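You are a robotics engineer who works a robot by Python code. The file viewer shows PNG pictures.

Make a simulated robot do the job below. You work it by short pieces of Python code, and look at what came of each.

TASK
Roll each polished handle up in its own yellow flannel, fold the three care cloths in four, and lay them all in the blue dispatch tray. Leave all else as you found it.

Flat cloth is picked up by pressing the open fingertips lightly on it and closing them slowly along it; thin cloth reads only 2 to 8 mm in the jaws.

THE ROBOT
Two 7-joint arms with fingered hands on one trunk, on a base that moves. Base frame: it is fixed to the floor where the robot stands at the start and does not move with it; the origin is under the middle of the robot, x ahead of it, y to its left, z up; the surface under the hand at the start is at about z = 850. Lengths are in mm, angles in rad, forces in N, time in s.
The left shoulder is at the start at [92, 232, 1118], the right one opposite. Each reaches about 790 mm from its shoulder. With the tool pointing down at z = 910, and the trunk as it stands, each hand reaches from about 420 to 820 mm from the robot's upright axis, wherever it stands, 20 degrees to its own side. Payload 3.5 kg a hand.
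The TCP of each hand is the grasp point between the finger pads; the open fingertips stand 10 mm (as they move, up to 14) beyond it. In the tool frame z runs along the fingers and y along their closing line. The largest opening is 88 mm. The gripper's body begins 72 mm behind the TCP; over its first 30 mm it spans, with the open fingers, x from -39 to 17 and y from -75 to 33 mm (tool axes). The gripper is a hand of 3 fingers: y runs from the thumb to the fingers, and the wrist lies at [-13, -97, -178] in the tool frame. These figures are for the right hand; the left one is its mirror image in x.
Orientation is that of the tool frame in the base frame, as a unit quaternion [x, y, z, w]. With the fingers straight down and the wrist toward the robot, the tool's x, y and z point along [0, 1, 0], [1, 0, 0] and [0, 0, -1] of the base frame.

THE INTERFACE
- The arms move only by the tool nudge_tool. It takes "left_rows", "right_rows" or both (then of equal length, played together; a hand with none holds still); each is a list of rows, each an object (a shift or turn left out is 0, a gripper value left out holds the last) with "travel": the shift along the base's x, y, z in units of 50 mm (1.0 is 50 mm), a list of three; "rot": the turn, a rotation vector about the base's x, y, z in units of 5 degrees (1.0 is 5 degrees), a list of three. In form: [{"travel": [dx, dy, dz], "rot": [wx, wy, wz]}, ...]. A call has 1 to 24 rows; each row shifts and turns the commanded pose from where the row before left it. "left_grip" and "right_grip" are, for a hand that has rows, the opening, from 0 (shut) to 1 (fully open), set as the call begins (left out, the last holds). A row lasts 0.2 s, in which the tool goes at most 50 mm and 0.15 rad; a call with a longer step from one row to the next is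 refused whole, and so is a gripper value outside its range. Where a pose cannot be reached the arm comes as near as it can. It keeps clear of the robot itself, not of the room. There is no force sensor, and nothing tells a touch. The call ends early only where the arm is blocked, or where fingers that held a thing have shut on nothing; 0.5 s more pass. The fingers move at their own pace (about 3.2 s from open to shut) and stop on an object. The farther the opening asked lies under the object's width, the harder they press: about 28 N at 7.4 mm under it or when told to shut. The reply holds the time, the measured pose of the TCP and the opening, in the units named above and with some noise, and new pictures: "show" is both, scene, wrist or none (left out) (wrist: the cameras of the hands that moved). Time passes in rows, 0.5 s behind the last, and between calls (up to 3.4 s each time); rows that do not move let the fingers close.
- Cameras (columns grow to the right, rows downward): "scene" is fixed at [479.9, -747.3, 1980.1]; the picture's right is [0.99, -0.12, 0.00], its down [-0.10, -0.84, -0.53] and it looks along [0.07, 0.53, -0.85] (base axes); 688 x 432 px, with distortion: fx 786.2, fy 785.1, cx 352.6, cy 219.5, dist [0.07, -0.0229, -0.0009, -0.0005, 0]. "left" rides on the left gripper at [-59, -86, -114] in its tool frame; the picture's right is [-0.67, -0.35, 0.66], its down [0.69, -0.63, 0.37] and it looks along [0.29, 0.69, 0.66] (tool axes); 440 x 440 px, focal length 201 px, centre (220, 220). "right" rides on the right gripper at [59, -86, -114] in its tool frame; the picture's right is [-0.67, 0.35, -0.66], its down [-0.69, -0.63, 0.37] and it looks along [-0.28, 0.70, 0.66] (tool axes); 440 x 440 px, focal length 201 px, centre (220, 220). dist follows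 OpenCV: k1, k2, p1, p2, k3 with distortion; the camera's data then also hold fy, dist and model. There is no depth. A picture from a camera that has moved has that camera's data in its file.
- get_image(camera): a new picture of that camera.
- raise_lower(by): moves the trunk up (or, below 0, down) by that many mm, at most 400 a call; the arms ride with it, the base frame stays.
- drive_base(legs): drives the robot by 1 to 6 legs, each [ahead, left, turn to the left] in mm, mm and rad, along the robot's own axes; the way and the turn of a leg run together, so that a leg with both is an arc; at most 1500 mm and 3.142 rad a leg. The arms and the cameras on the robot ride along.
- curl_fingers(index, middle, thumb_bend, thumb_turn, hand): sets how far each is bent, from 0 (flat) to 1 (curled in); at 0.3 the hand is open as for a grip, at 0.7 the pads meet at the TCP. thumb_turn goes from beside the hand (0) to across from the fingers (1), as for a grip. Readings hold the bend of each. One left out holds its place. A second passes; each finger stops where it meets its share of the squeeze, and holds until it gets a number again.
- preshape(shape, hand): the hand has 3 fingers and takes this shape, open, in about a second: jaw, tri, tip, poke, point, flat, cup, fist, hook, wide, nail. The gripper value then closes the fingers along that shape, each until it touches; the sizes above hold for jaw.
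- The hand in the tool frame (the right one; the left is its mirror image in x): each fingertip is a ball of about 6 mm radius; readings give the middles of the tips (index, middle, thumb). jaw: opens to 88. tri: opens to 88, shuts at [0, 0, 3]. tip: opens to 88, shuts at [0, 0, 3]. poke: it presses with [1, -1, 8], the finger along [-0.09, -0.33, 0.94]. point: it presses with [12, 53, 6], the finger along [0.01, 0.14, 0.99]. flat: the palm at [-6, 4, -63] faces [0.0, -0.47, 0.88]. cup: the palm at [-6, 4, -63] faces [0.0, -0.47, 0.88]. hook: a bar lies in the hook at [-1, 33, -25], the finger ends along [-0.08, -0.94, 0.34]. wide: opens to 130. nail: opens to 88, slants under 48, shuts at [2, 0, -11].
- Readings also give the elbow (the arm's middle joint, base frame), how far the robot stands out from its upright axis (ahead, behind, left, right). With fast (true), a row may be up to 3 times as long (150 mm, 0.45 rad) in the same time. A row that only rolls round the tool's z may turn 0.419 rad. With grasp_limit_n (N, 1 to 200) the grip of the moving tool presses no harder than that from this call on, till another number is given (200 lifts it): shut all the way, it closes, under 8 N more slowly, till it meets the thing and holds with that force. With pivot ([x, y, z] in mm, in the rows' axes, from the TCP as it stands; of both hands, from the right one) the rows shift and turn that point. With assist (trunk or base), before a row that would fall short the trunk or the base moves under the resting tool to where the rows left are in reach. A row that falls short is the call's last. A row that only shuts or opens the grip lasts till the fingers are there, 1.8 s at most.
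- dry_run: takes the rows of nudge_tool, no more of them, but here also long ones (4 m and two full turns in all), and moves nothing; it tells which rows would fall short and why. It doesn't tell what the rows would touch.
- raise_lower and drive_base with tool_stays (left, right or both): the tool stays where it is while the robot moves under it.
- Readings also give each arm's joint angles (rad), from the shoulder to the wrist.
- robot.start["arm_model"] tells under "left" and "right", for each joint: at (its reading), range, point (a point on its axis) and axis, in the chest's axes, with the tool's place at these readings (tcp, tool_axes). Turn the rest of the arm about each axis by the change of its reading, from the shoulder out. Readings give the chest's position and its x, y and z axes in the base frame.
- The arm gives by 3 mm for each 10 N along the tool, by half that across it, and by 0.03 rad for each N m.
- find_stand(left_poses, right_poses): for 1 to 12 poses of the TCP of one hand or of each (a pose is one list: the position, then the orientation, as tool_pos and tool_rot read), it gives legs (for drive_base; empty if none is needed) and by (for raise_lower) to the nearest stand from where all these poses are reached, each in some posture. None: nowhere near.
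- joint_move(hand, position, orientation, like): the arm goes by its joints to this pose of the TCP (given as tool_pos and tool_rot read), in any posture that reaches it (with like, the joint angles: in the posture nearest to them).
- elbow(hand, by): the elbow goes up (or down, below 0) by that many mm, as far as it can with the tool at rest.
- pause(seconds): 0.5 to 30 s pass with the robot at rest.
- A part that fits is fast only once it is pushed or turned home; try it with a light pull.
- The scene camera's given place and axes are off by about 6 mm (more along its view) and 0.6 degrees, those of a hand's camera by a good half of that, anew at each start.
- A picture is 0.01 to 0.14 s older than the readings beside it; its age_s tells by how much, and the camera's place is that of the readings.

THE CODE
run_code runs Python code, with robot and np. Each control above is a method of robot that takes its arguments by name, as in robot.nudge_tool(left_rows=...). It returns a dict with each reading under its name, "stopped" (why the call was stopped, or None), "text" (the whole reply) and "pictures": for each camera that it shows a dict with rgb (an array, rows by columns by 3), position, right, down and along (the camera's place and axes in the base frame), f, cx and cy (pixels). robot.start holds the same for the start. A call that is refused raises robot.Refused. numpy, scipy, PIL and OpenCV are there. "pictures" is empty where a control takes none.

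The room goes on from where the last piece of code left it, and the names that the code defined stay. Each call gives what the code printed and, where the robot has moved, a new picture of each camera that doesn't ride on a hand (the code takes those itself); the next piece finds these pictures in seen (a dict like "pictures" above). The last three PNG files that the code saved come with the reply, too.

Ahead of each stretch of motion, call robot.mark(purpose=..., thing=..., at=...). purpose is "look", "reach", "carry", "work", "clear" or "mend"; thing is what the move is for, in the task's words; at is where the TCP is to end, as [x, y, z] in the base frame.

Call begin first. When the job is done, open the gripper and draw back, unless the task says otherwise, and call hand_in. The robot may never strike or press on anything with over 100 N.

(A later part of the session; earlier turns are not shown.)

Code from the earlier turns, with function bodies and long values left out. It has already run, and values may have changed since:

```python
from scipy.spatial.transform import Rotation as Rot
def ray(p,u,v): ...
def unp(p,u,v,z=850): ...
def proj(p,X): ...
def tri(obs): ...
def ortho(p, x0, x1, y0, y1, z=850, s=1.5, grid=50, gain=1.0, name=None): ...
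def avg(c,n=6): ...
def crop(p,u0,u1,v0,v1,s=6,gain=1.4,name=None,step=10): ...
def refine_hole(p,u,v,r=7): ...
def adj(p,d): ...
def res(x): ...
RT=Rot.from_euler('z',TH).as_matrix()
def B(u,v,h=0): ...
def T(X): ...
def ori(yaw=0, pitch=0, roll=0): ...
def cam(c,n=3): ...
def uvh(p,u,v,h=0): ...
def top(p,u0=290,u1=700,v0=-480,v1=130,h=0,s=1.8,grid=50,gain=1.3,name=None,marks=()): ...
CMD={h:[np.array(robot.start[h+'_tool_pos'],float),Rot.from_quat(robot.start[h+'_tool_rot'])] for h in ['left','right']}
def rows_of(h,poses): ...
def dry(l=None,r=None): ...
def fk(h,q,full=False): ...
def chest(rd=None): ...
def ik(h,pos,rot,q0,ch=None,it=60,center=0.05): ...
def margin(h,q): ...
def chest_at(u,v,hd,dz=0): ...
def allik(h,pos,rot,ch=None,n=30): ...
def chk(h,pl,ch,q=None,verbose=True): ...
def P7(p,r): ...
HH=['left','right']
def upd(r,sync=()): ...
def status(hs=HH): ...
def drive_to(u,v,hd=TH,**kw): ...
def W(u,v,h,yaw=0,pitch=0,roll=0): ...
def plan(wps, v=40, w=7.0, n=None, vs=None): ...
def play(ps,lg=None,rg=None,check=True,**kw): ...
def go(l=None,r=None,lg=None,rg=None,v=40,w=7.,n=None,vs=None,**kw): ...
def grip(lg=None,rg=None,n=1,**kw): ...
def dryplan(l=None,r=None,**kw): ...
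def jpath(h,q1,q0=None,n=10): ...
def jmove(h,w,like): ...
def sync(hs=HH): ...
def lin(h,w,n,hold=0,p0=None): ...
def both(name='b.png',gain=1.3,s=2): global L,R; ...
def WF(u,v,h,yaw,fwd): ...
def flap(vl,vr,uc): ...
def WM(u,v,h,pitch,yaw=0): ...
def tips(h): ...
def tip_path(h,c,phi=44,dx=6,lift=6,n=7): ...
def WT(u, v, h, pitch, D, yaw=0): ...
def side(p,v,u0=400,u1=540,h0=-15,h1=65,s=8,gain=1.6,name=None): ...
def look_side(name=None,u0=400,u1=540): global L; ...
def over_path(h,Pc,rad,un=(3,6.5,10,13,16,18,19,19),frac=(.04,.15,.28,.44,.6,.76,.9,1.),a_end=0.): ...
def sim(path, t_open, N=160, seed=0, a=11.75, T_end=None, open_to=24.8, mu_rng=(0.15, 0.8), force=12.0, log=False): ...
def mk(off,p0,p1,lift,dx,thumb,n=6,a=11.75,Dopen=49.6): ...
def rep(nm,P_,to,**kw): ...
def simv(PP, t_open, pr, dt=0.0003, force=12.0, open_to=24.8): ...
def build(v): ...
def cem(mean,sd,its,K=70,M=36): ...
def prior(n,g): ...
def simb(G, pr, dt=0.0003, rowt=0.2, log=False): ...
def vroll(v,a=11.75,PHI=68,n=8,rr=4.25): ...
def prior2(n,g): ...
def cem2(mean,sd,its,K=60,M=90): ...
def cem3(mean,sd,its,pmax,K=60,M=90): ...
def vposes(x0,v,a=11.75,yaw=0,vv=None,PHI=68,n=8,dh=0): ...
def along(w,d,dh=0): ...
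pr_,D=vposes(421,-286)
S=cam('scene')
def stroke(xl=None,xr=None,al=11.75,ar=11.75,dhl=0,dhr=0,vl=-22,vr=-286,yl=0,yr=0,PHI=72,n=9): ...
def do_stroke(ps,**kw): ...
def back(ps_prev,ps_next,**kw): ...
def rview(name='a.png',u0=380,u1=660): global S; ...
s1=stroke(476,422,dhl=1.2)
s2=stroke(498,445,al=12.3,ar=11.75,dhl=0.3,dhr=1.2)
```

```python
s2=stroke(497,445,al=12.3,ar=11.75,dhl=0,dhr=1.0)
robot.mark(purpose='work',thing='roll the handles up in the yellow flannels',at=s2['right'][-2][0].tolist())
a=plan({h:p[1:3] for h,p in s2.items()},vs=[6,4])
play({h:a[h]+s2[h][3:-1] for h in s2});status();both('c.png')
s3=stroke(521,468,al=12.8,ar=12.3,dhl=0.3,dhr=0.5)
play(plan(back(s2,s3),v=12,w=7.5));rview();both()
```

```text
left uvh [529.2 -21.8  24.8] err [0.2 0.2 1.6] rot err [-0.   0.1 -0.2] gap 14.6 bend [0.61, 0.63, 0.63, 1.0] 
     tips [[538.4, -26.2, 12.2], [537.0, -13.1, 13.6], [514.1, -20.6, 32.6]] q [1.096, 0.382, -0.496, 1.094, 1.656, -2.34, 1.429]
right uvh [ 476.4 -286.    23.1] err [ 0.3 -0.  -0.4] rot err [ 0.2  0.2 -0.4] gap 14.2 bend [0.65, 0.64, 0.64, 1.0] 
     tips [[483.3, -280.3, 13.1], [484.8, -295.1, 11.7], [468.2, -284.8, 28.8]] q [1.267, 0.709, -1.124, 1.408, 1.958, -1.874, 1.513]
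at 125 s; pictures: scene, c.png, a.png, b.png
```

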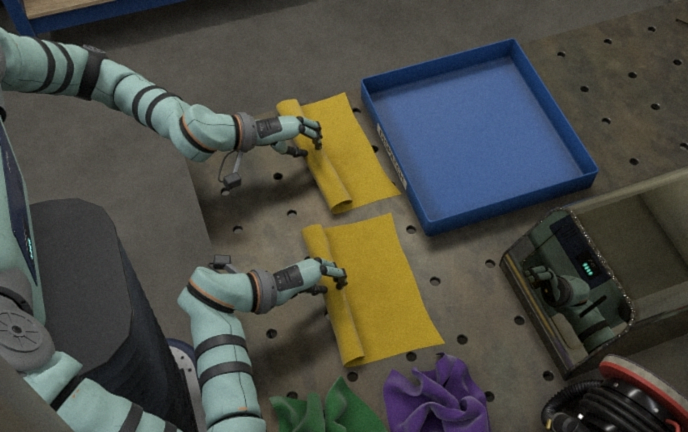

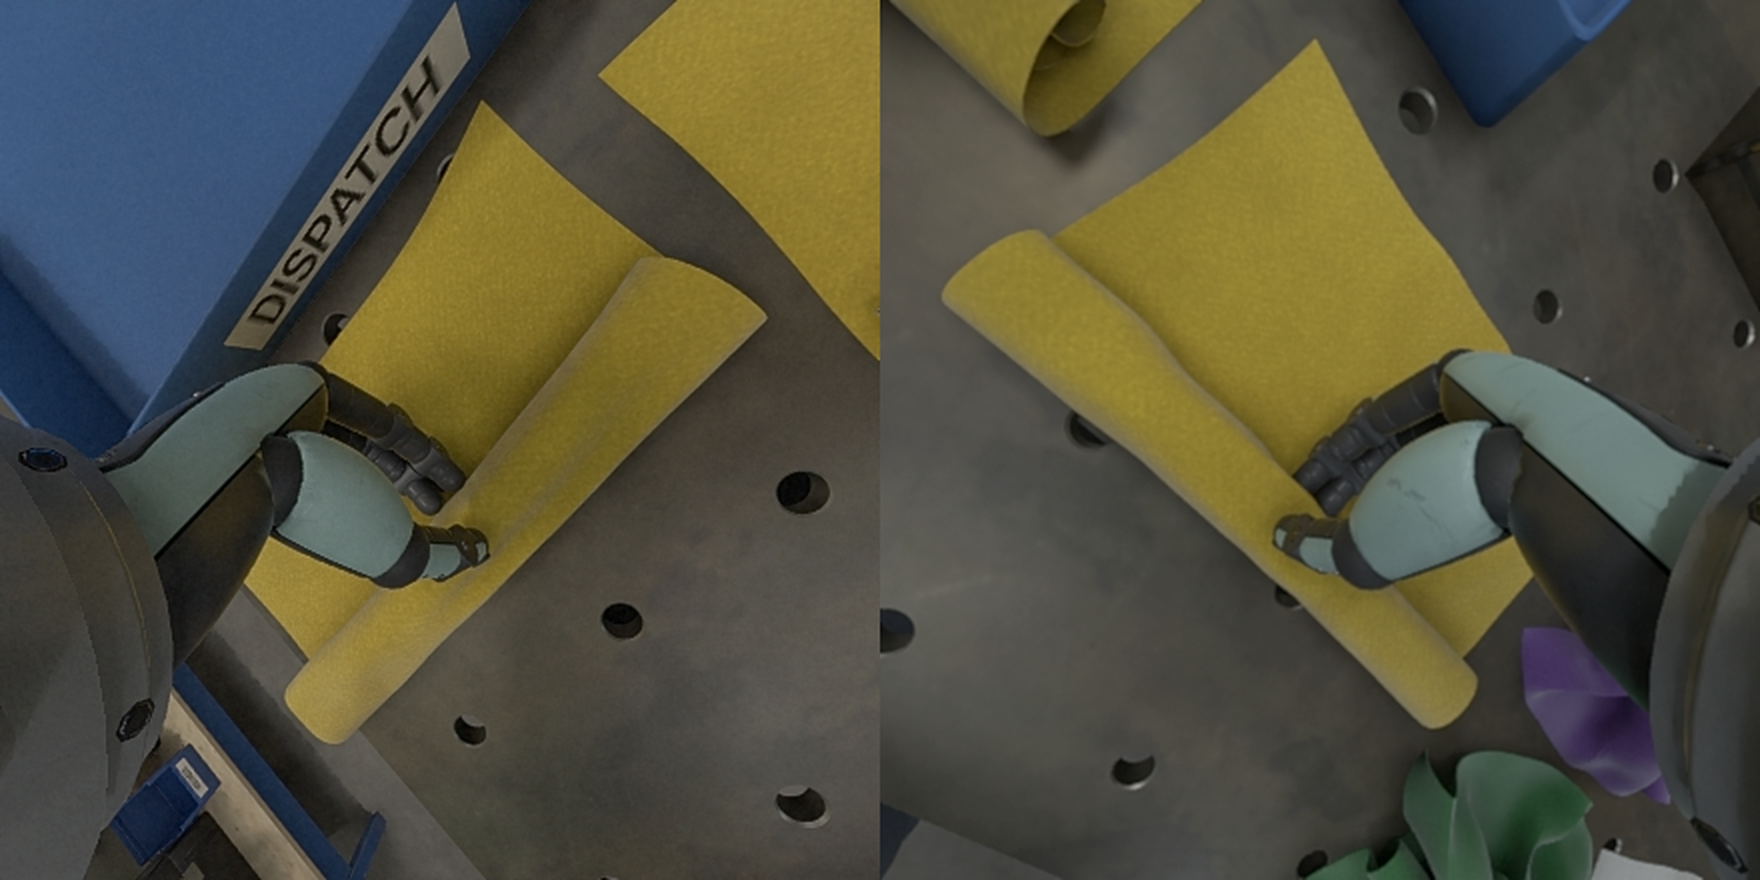

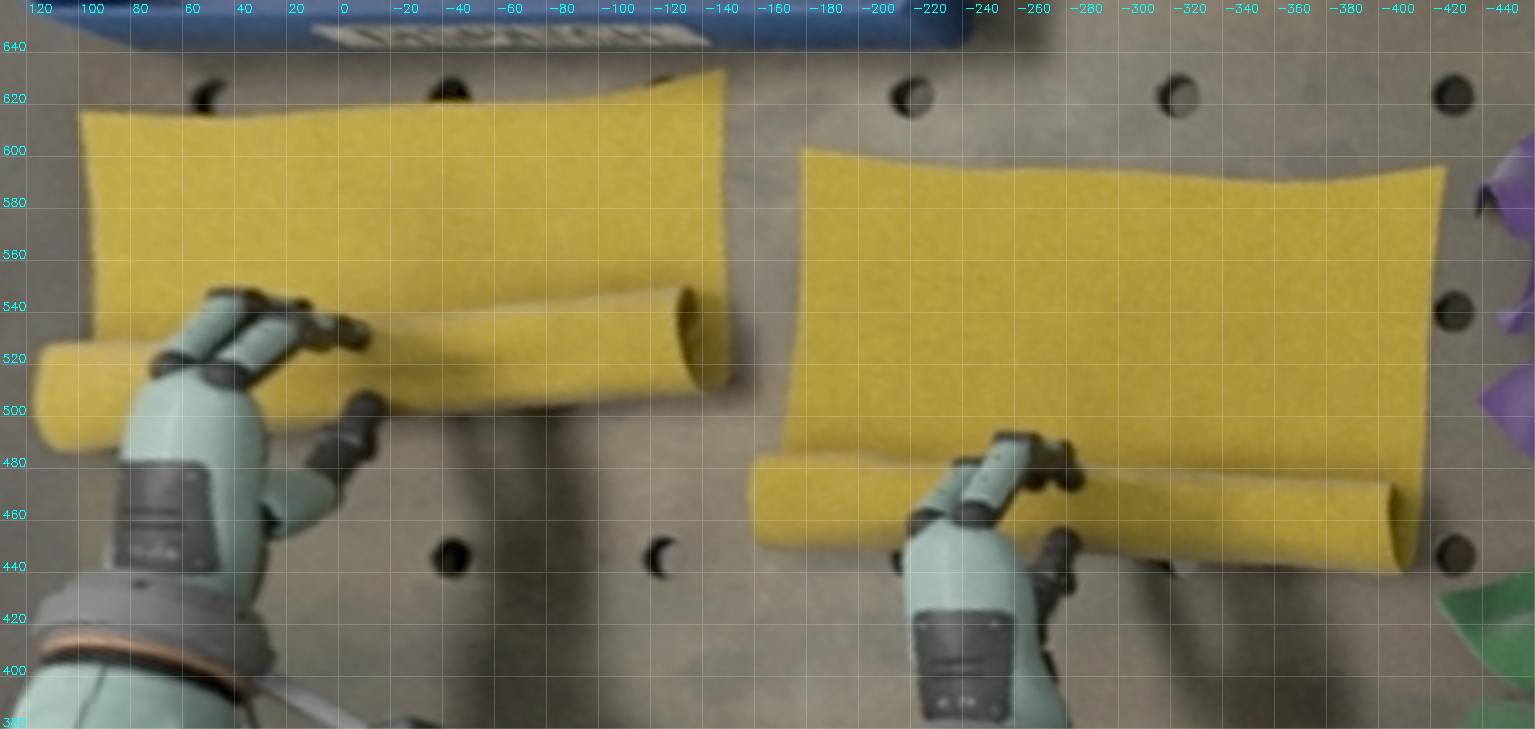

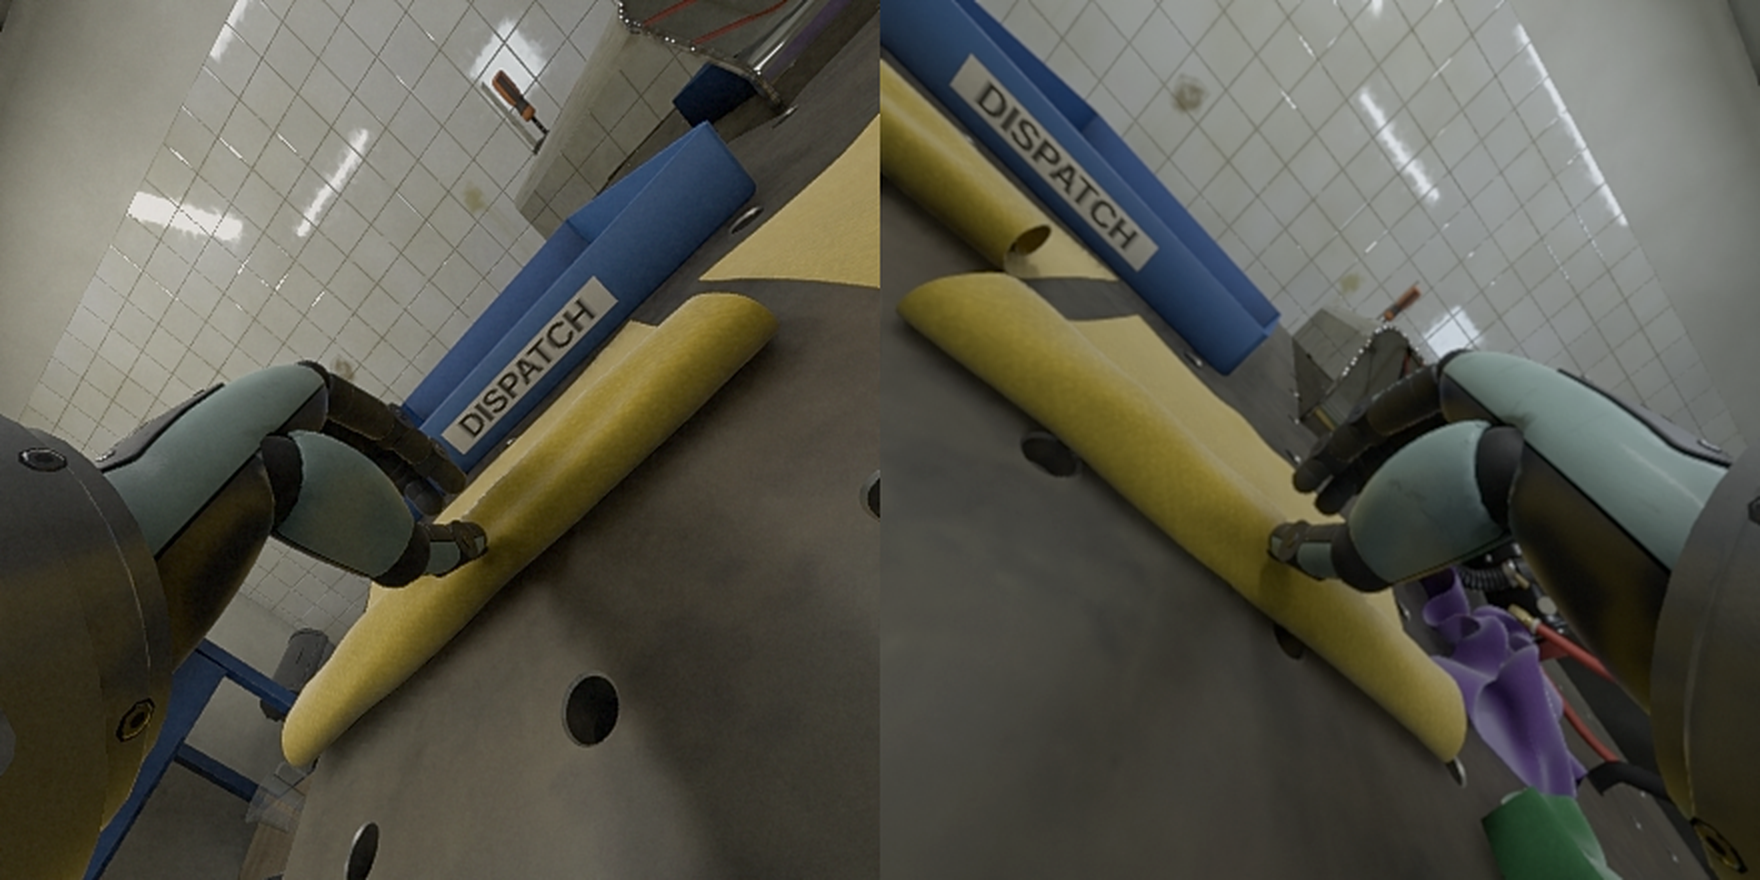

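```python
def pad(ps):
    N=max(len(p) for p in ps.values());return {h:p+[p[-1]]*(N-len(p)) for h,p in ps.items()}
s3=stroke(None,466,ar=12.3,dhr=0.3,yr=-1.5)
ar_=plan({'right':s3['right'][:3]},vs=[9,6,4])['right']+s3['right'][3:-1]
al_=plan({'left':[WM(514,-22,46,15,4),WM(519,-22,38,3,5),WM(519,-22,14.5,2,5)]},n=len(ar_),vs=[3,3,8])['left']
robot.mark(purpose='work',thing='roll the handles up in the yellow flannels',at=ar_[-1][0].tolist())
play({'left':al_,'right':ar_},lg=42);status()
s4=stroke(None,490,ar=12.8,dhr=0.2,yr=-1.5)
br=plan(back(s3,s4),v=12,w=7.5)['right']
play(pad({'left':[tuple(CMD['left'])],'right':br}),lg=0,grasp_limit_n=12)
status()
f,t=tips('left');print((f+t)/2,np.linalg.norm(f-t))
rview();both()
```

```text
left uvh [517.9 -21.5  16.9] err [-1.   0.5 -0.6] rot err [ 0.4 -0.2  0. ] gap 41.0 bend [0.51, 0.51, 0.52, 1.0] 
     tips [[544.8, -24.4, 14.6], [543.4, -9.7, 15.0], [490.9, -23.5, 13.6]] q [0.668, 0.436, -0.51, 1.848, 0.792, -1.93, 1.449]
right uvh [ 499.3 -287.    24.8] err [ 1.4 -0.1  1.3] rot err [ 0.3  0.4 -0.3] gap 12.4 bend [0.68, 0.65, 0.66, 1.0] 
     tips [[504.8, -281.3, 16.1], [505.5, -297.1, 15.2], [484.8, -287.4, 32.2]] q [1.297, 0.661, -1.121, 1.271, 1.965, -1.871, 1.45]
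left uvh [518.1 -21.5  16.6] err [-0.8  0.5 -0.9] rot err [ 0.5 -0.2  0. ] gap 10.6 bend [0.67, 0.68, 0.56, 1.0] 
     tips [[526.2, -26.3, 12.7], [525.7, -11.6, 14.2], [493.9, -23.4, 13.6]] q [0.668, 0.436, -0.51, 1.85, 0.794, -1.932, 1.449]
right uvh [ 478.8 -286.2   37.8] err [-0.6 -0.5 -0.8] rot err [ 0.2 -0.1  0. ] gap 15.6 bend [0.64, 0.63, 0.63, 1.0] 
     tips [[491.3, -281.3, 42.4], [490.4, -295.5, 42.1], [467.8, -285.9, 28.3]] q [0.906, 0.862, -1.272, 2.164, 0.288, -1.756, 2.168]
[509.91 -21.19  13.52] 32.37027957865062
at 132 s; pictures: scene, a.png, b.png
```

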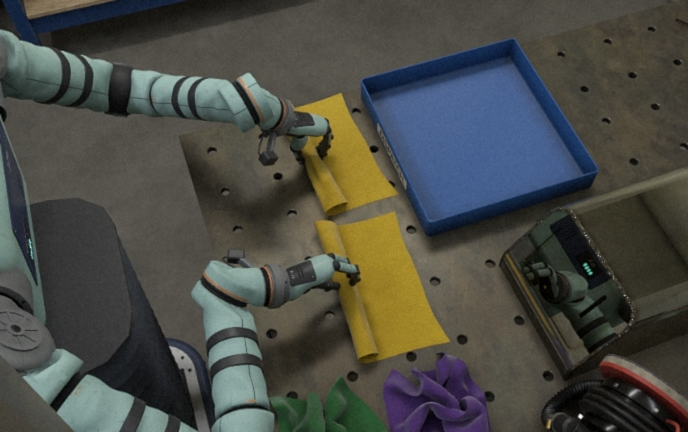

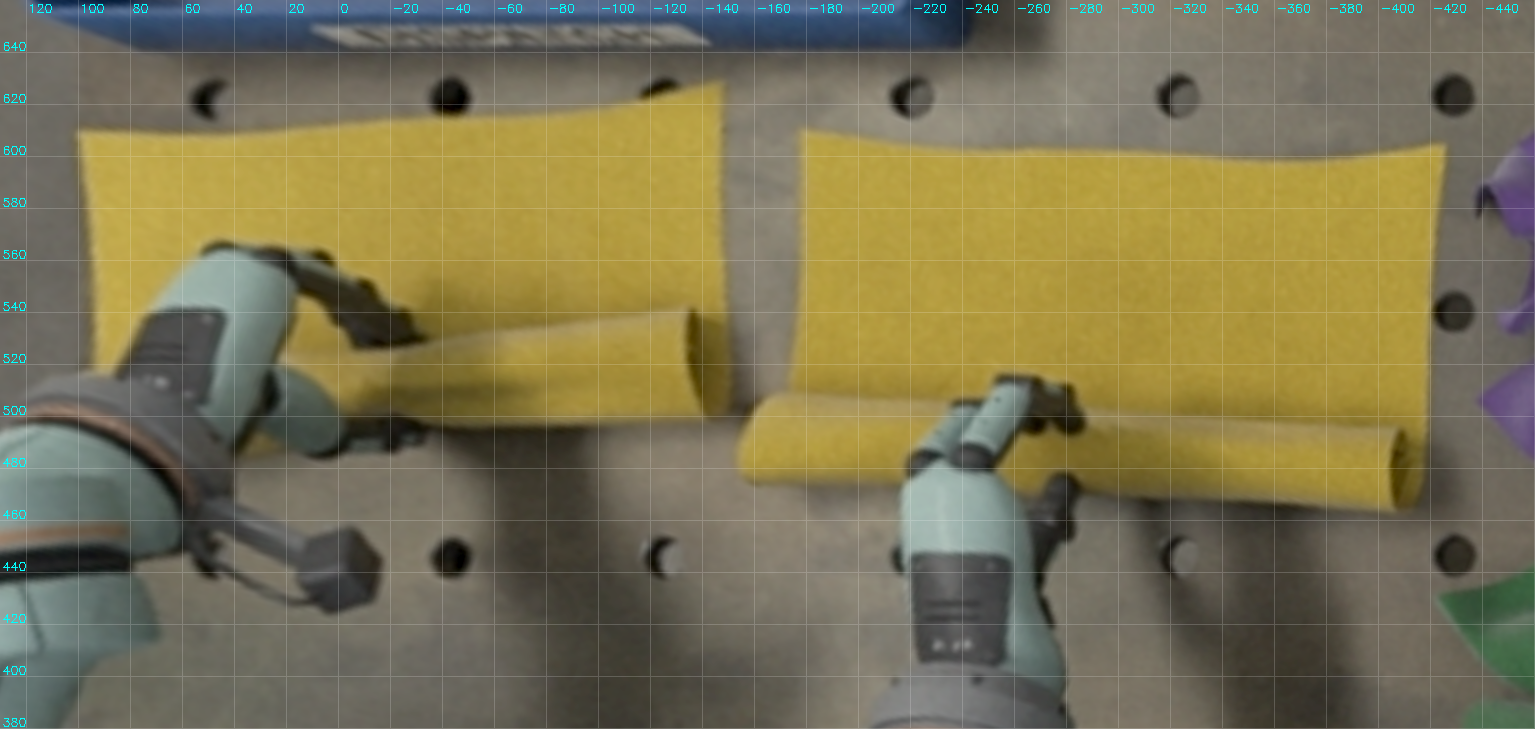

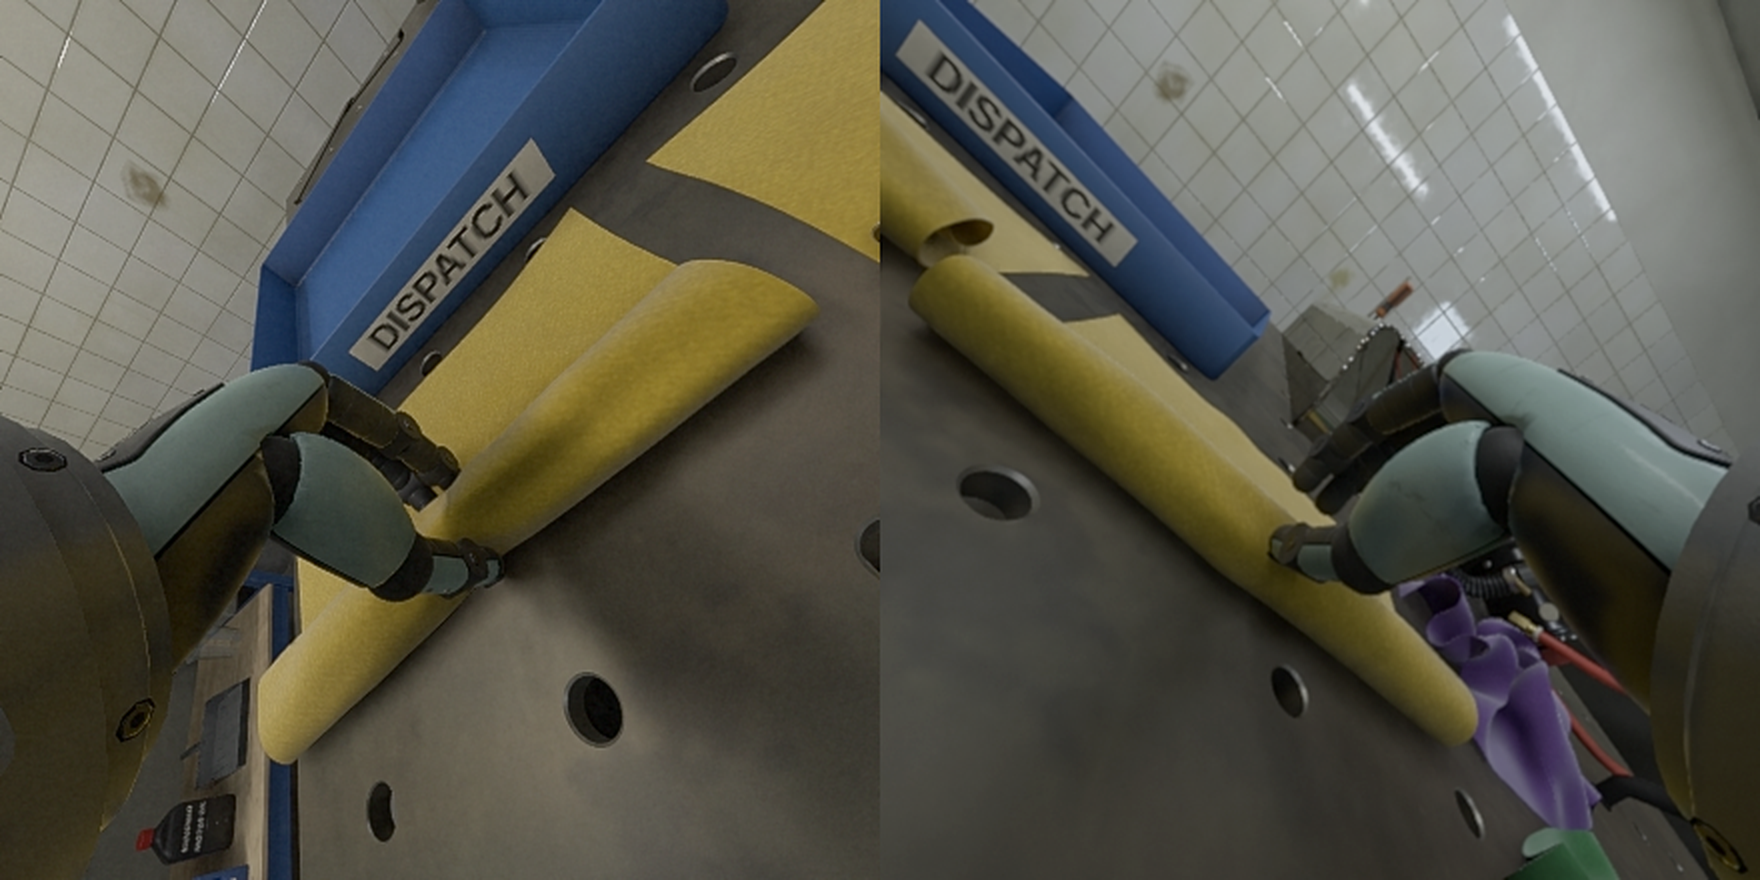

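```python
go(l=[(CMD['left'][0]+RT@np.array([-56,-2,1.5]),ori(0,2))],v=14)
status(['left'])
go(l=[WM(457,-24,16,3)],lg=38,n=4)
s4=stroke(455,488,al=12.3,ar=12.3,dhl=0.3,dhr=0.3,vl=-24,yr=-1.5)
go(l=[WM(452,-24,38,12),(s4['left'][0][0]+[0,0,6],s4['left'][0][1])],lg=15,vs=[9,4],w=5)
status(['left']);rview();both()
```

```text
left uvh [462.2 -23.6  17.8] err [-0.7  0.4 -1.2] rot err [ 0.1 -0.3 -0. ] gap 10.6 bend [0.68, 0.68, 0.56, 1.0] 
     tips [[469.3, -30.5, 13.9], [470.6, -14.4, 15.3], [437.9, -23.4, 14.7]] q [0.548, 0.478, -0.525, 2.073, 0.84, -2.002, 1.461]
left uvh [443.5 -23.7  37.7] err [-1.   0.3 -0.3] rot err [ 0.1 -0.1 -0. ] gap 15.2 bend [0.63, 0.63, 0.63, 1.0] 
     tips [[455.3, -28.1, 42.2], [456.0, -14.5, 42.0], [432.7, -24.2, 28.5]] q [0.389, 0.648, -0.799, 2.272, 0.037, -1.59, 1.604]
at 141 s; pictures: scene, a.png, b.png
```

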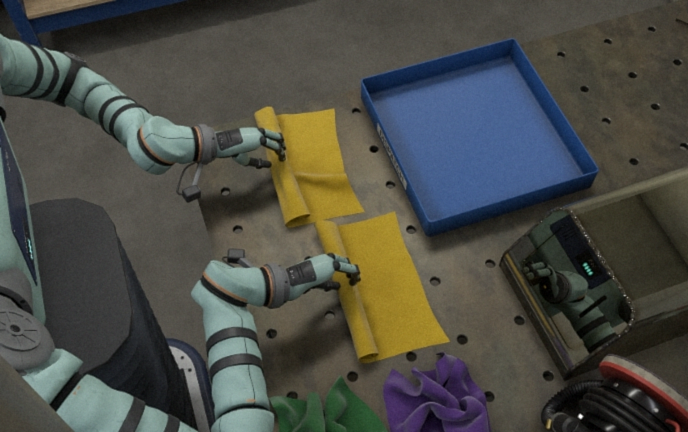

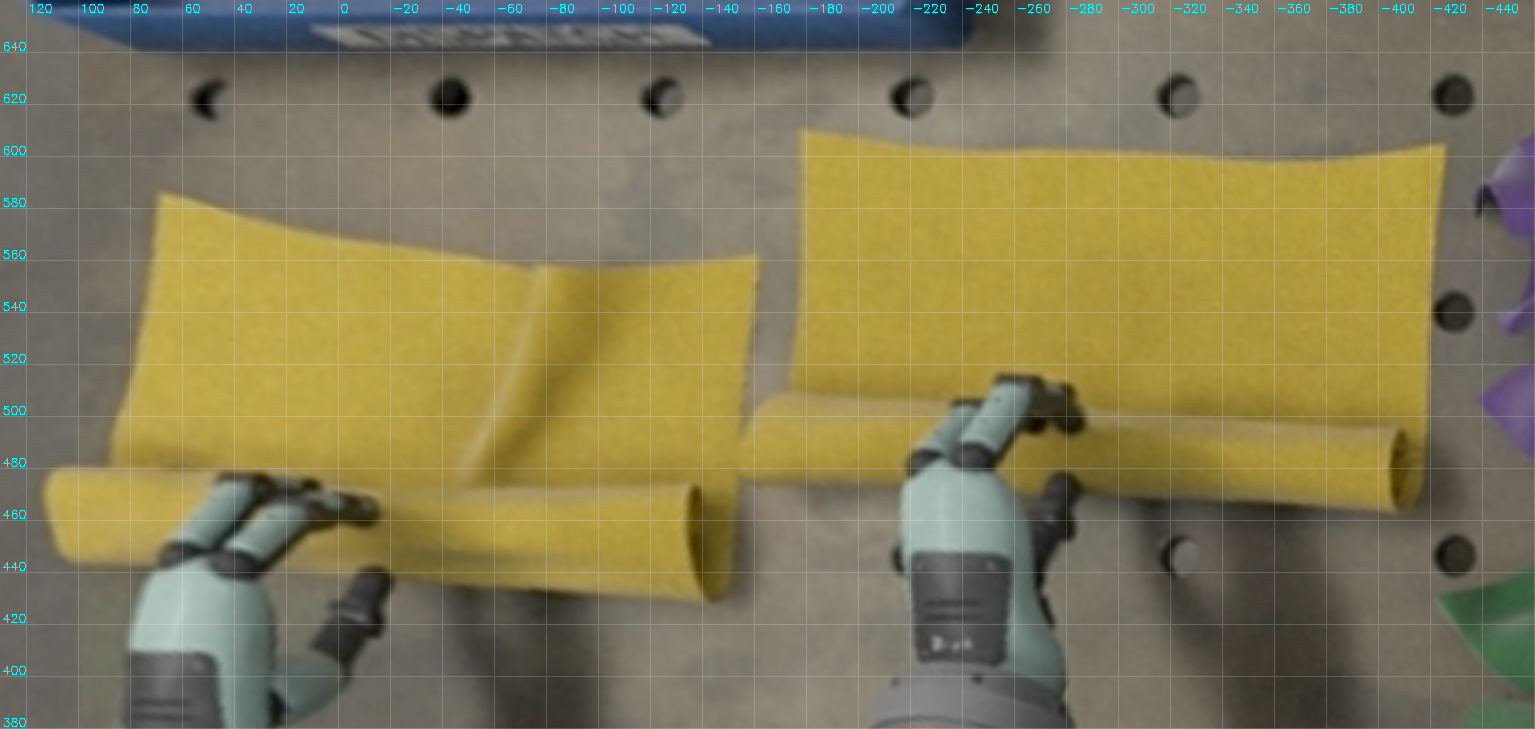

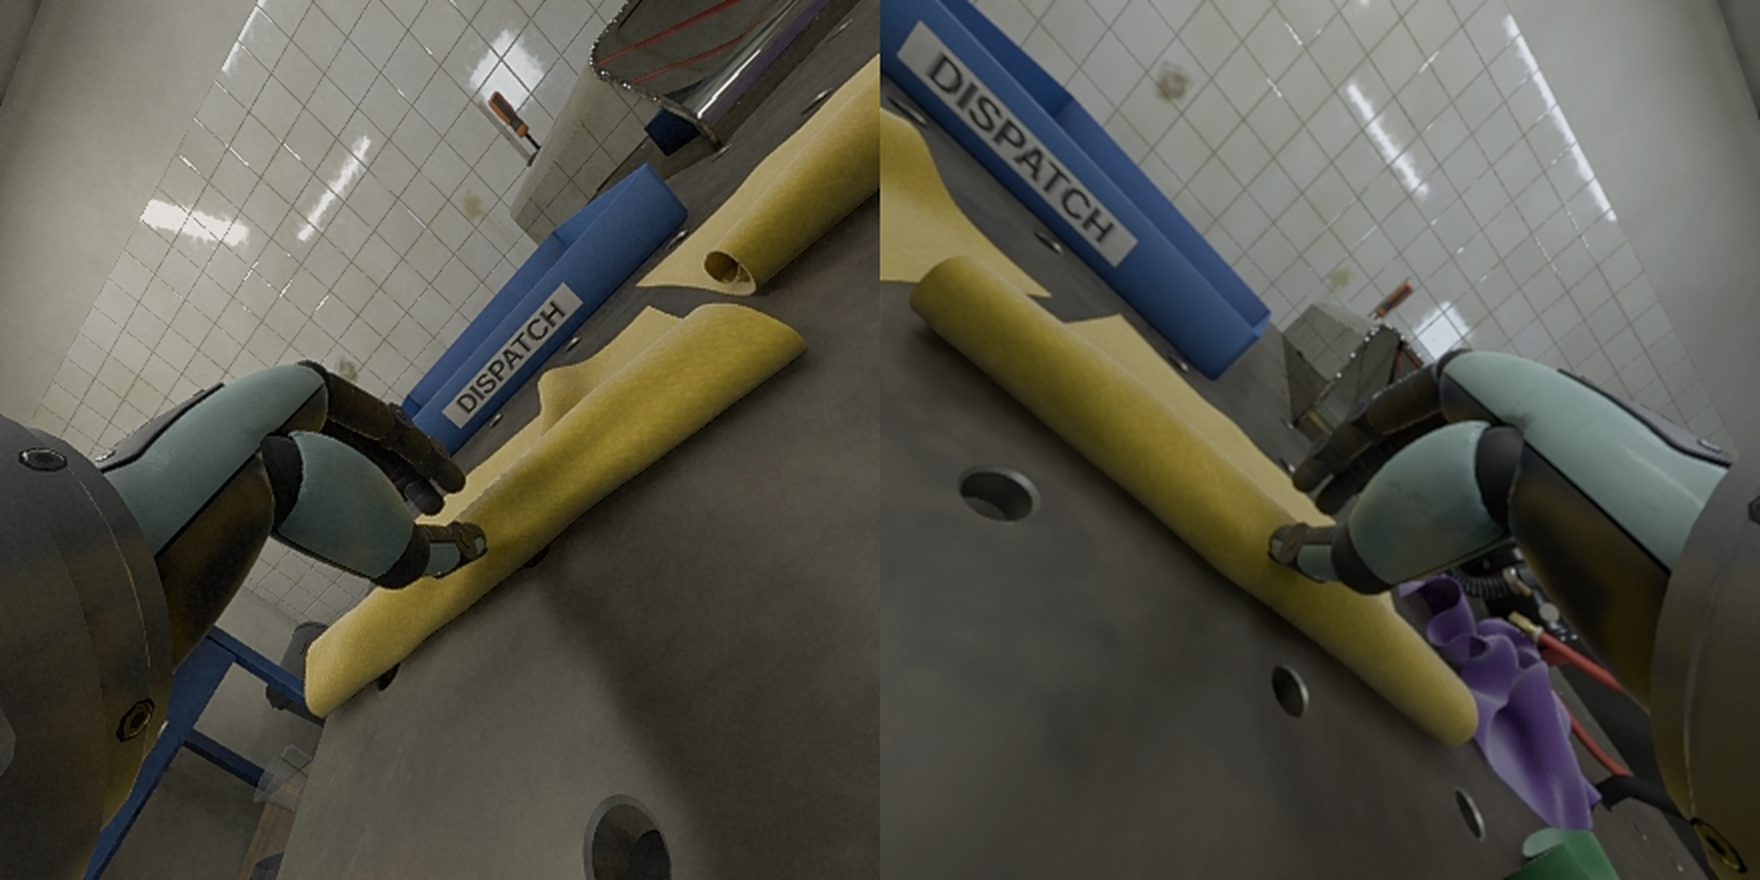

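```python
s4=stroke(456,488,al=12.3,ar=12.3,dhl=0.3,dhr=0.3,vl=-24,yl=-1.5,yr=-1.5)
robot.mark(purpose='work',thing='roll the handles up in the yellow flannels',at=s4['right'][-2][0].tolist())
do_stroke(s4);status();both('c.png')
s5=stroke(480,512,al=12.8,ar=12.8,dhl=0.2,dhr=0.2,vl=-24,yl=-1.5,yr=-1.5)
play(plan(back(s4,s5),v=12,w=7.5));rview();
```

```text
left uvh [487.7 -24.4  22.6] err [-0.3  0.5 -0.9] rot err [ 0.1 -0.1 -0.1] gap 13.4 bend [0.65, 0.63, 0.64, 1.0] 
     tips [[494.5, -30.5, 13.2], [496.0, -15.4, 12.0], [476.2, -24.3, 28.9]] q [0.991, 0.445, -0.538, 1.363, 1.803, -2.464, 1.639]
right uvh [ 520.4 -287.3   24.1] err [ 0.4 -0.5  0.6] rot err [ 0.2  0.3 -0.3] gap 14.4 bend [0.63, 0.64, 0.63, 1.0] 
     tips [[528.6, -282.4, 13.7], [527.8, -296.5, 14.1], [508.0, -287.0, 30.9]] q [1.342, 0.621, -1.157, 1.145, 1.974, -1.834, 1.367]
at 147 s; pictures: scene, c.png, a.png
```

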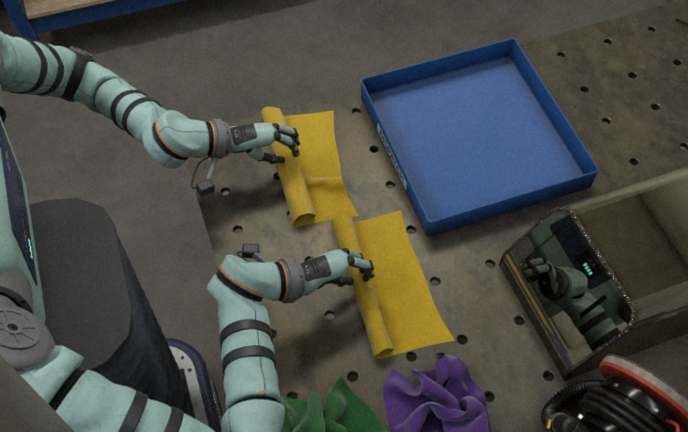

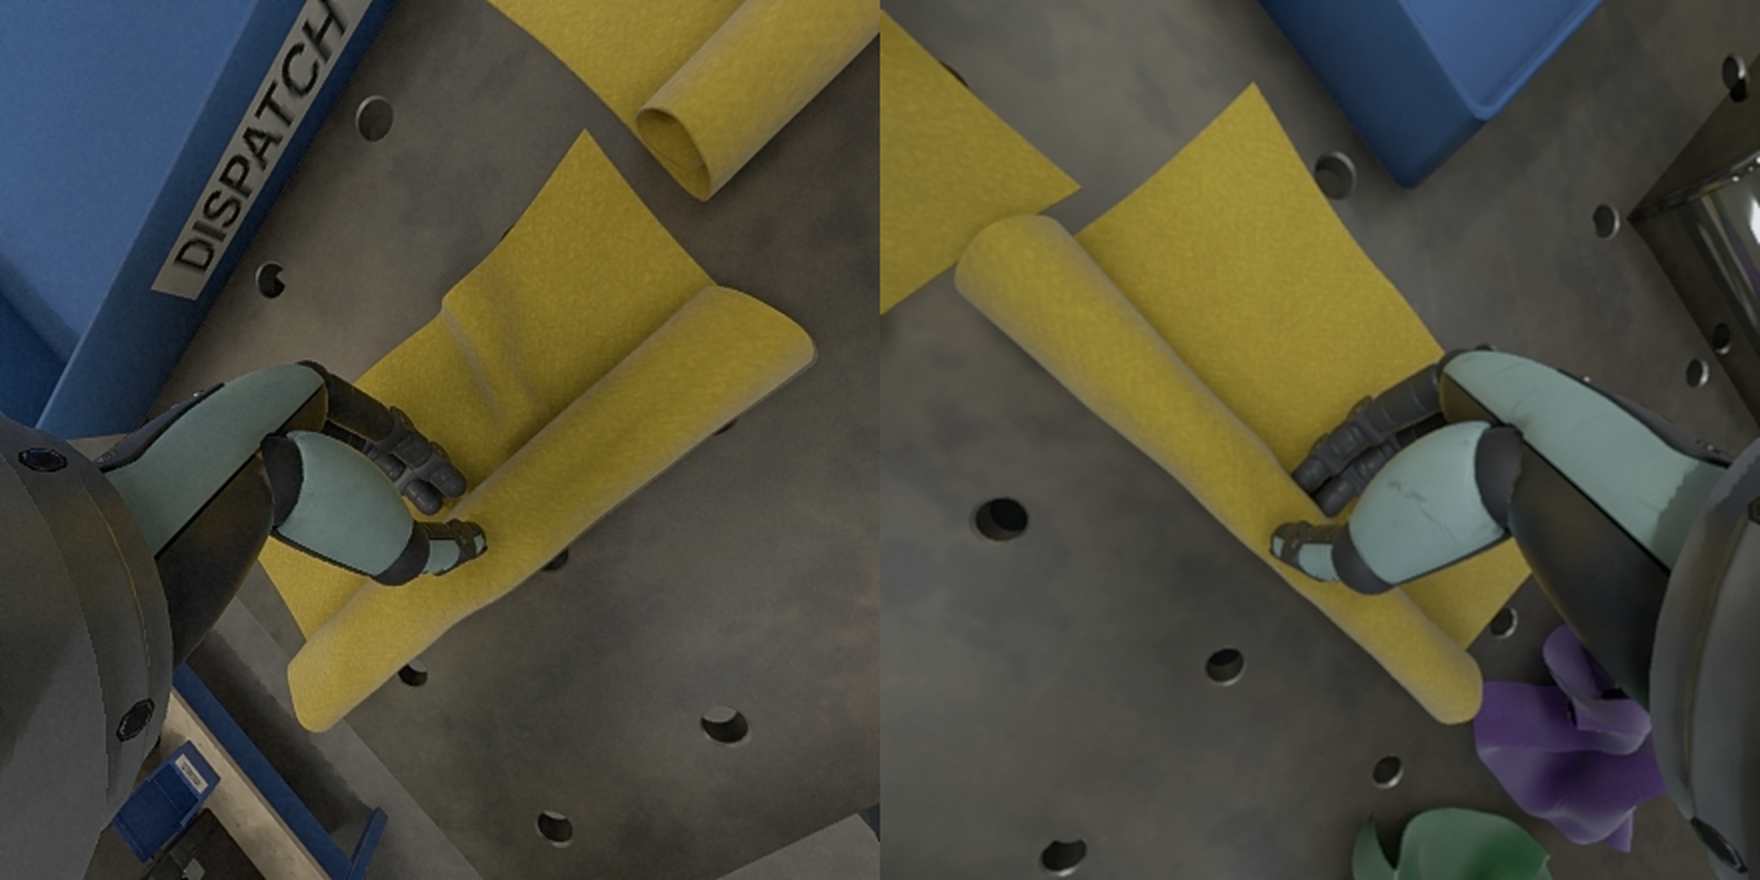

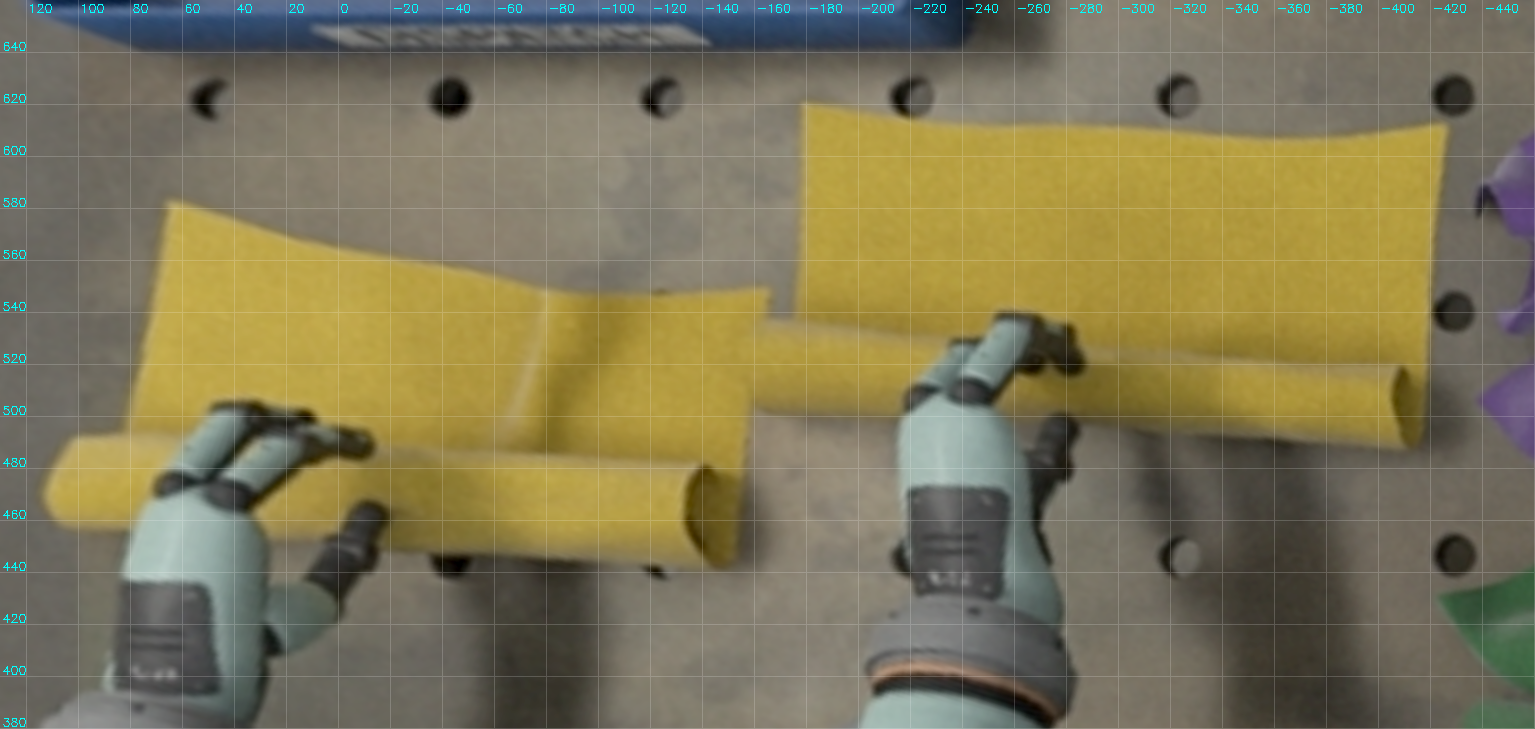

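```python
def rposes(x0,v,a,yaw=0,bias=1.5,PHI=76,n=9,dh=0,rr=7.):
    e=a-11.75;vv=np.array([-15.2-e,.3,7.6+.3*e,14.8+e,0,bias,-.8,0,.3])
    G=vroll(vv,a=a,PHI=PHI,n=n,rr=rr);d=G[:,1]-G[:,0];M=G.mean(1);p=np.degrees(np.arctan2(d[:,1],d[:,0]))
    c,s=np.cos(np.radians(yaw)),np.sin(np.radians(yaw))
    return [WM(x0+m[0]*c,v+m[0]*s,m[1]+dh,q,yaw) for m,q in zip(M,p)]
s5={'left':rposes(474,-24,12.4,-2,bias=3),'right':rposes(509,-286,12.4,-2)}
robot.mark(purpose='work',thing='roll the handles up in the yellow flannels',at=s5['right'][-2][0].tolist())
do_stroke(s5);status();both('c.png')
s6={'left':rposes(496,-24,12.6,-2,bias=3),'right':rposes(531,-286,12.6,-2)}
play(plan(back(s5,s6),v=12,w=7.5));rview();
```

```text
left uvh [503.8 -25.2  21. ] err [-0.5 -0.2 -0.8] rot err [-0.2  0.2  0.1] gap 13.0 bend [0.63, 0.63, 0.64, 1.0] 
     tips [[509.9, -31.0, 9.5], [511.6, -16.1, 9.5], [493.0, -24.7, 27.3]] q [1.068, 0.412, -0.552, 1.169, 1.808, -2.426, 1.534]
right uvh [ 538.2 -286.9   21. ] err [ 0.4  0.1 -0.8] rot err [ 0.1  0.3 -0.2] gap 12.8 bend [0.64, 0.65, 0.65, 1.0] 
     tips [[545.8, -282.0, 10.1], [544.1, -296.0, 9.9], [526.8, -286.8, 27.7]] q [1.395, 0.513, -1.185, 0.878, 2.051, -1.866, 1.244]
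at 154 s; pictures: scene, c.png, a.png
```

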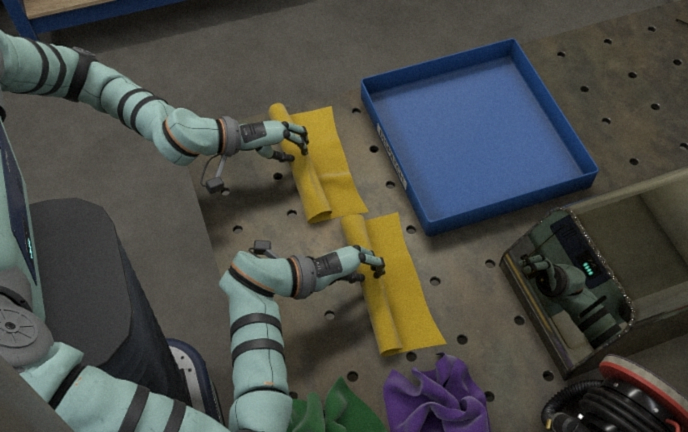

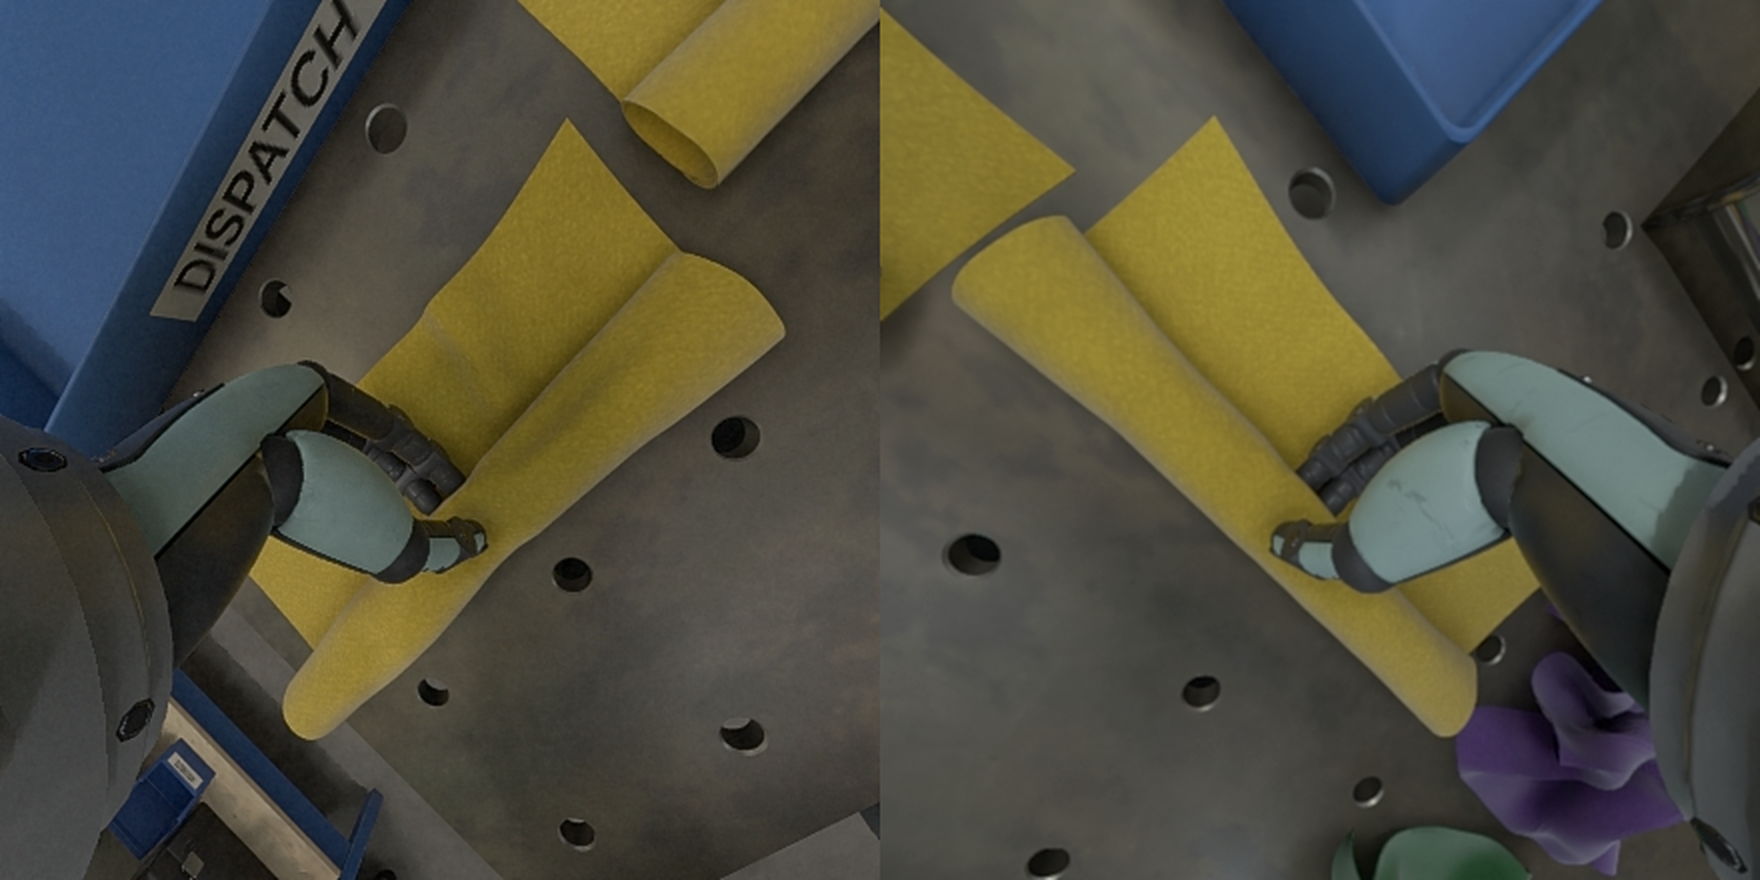

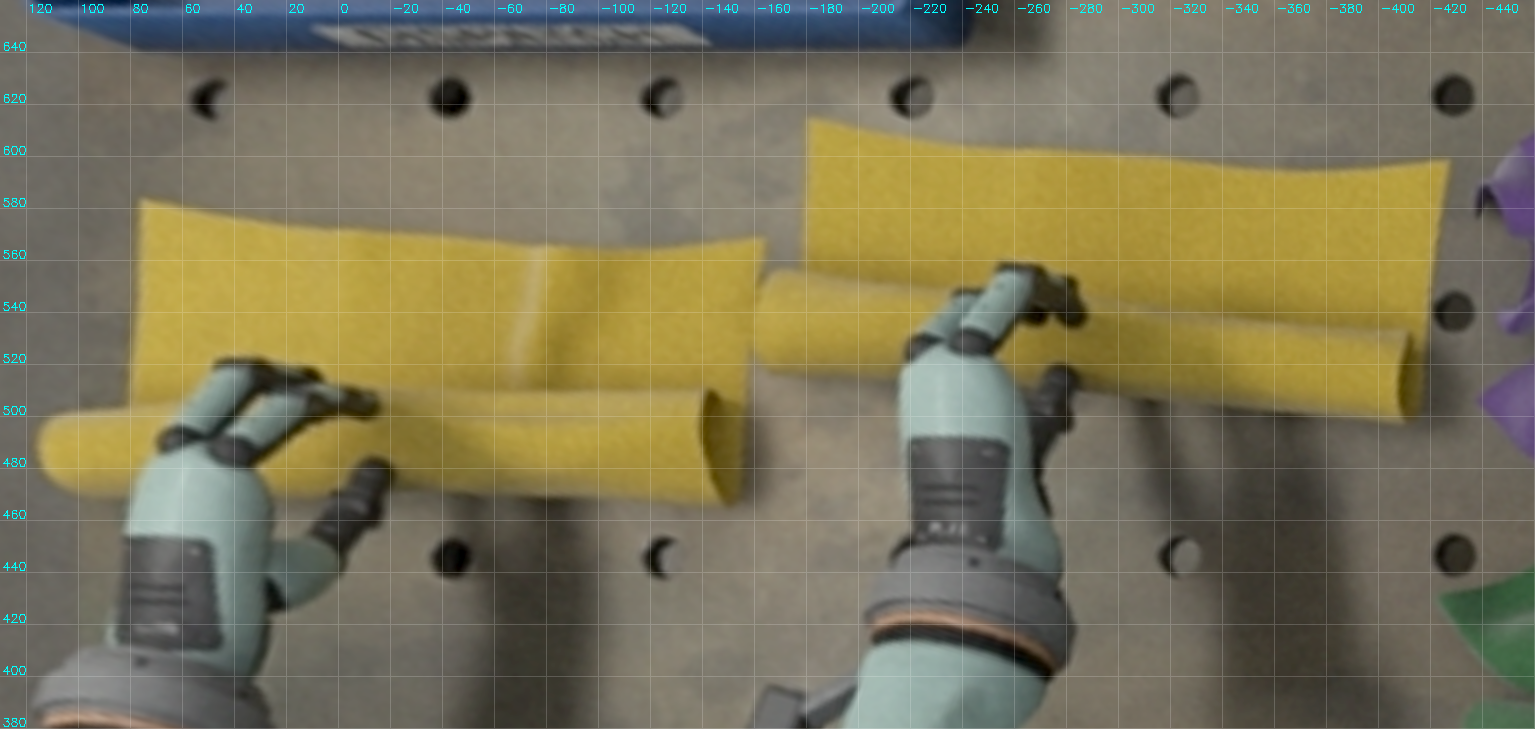

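```python
s6={'left':rposes(495,-24,12.3,0,bias=3,rr=5.5),'right':rposes(529,-286,12.3,-3.5,bias=2,rr=5.5)}
robot.mark(purpose='work',thing='roll the handles up in the yellow flannels',at=s6['right'][-2][0].tolist())
do_stroke(s6);status();both('c.png')
s7={'left':rposes(516,-24,12.6,0,bias=3),'right':rposes(550,-286,12.6,-3.5)}
play(plan(back(s6,s7),v=12,w=7.5));rview();both()
```

```text
left uvh [525.  -23.6  21.2] err [-0.7  0.4 -0.8] rot err [ 0.2 -0.1 -0.3] gap 16.2 bend [0.64, 0.64, 0.63, 1.0] 
     tips [[531.8, -28.8, 10.6], [532.2, -14.3, 9.7], [514.6, -24.2, 28.2]] q [1.103, 0.325, -0.426, 1.018, 1.655, -2.433, 1.44]
right uvh [ 560.1 -287.6   23.8] err [1.4 0.2 1.8] rot err [ 0.3 -0.  -0.1] gap 12.7 bend [0.62, 0.63, 0.64, 1.0] 
     tips [[567.0, -282.3, 12.8], [566.4, -296.2, 12.1], [547.6, -288.4, 31.2]] q [1.44, 0.412, -1.164, 0.634, 2.037, -1.862, 1.126]
at 161 s; pictures: scene, c.png, a.png, b.png
```

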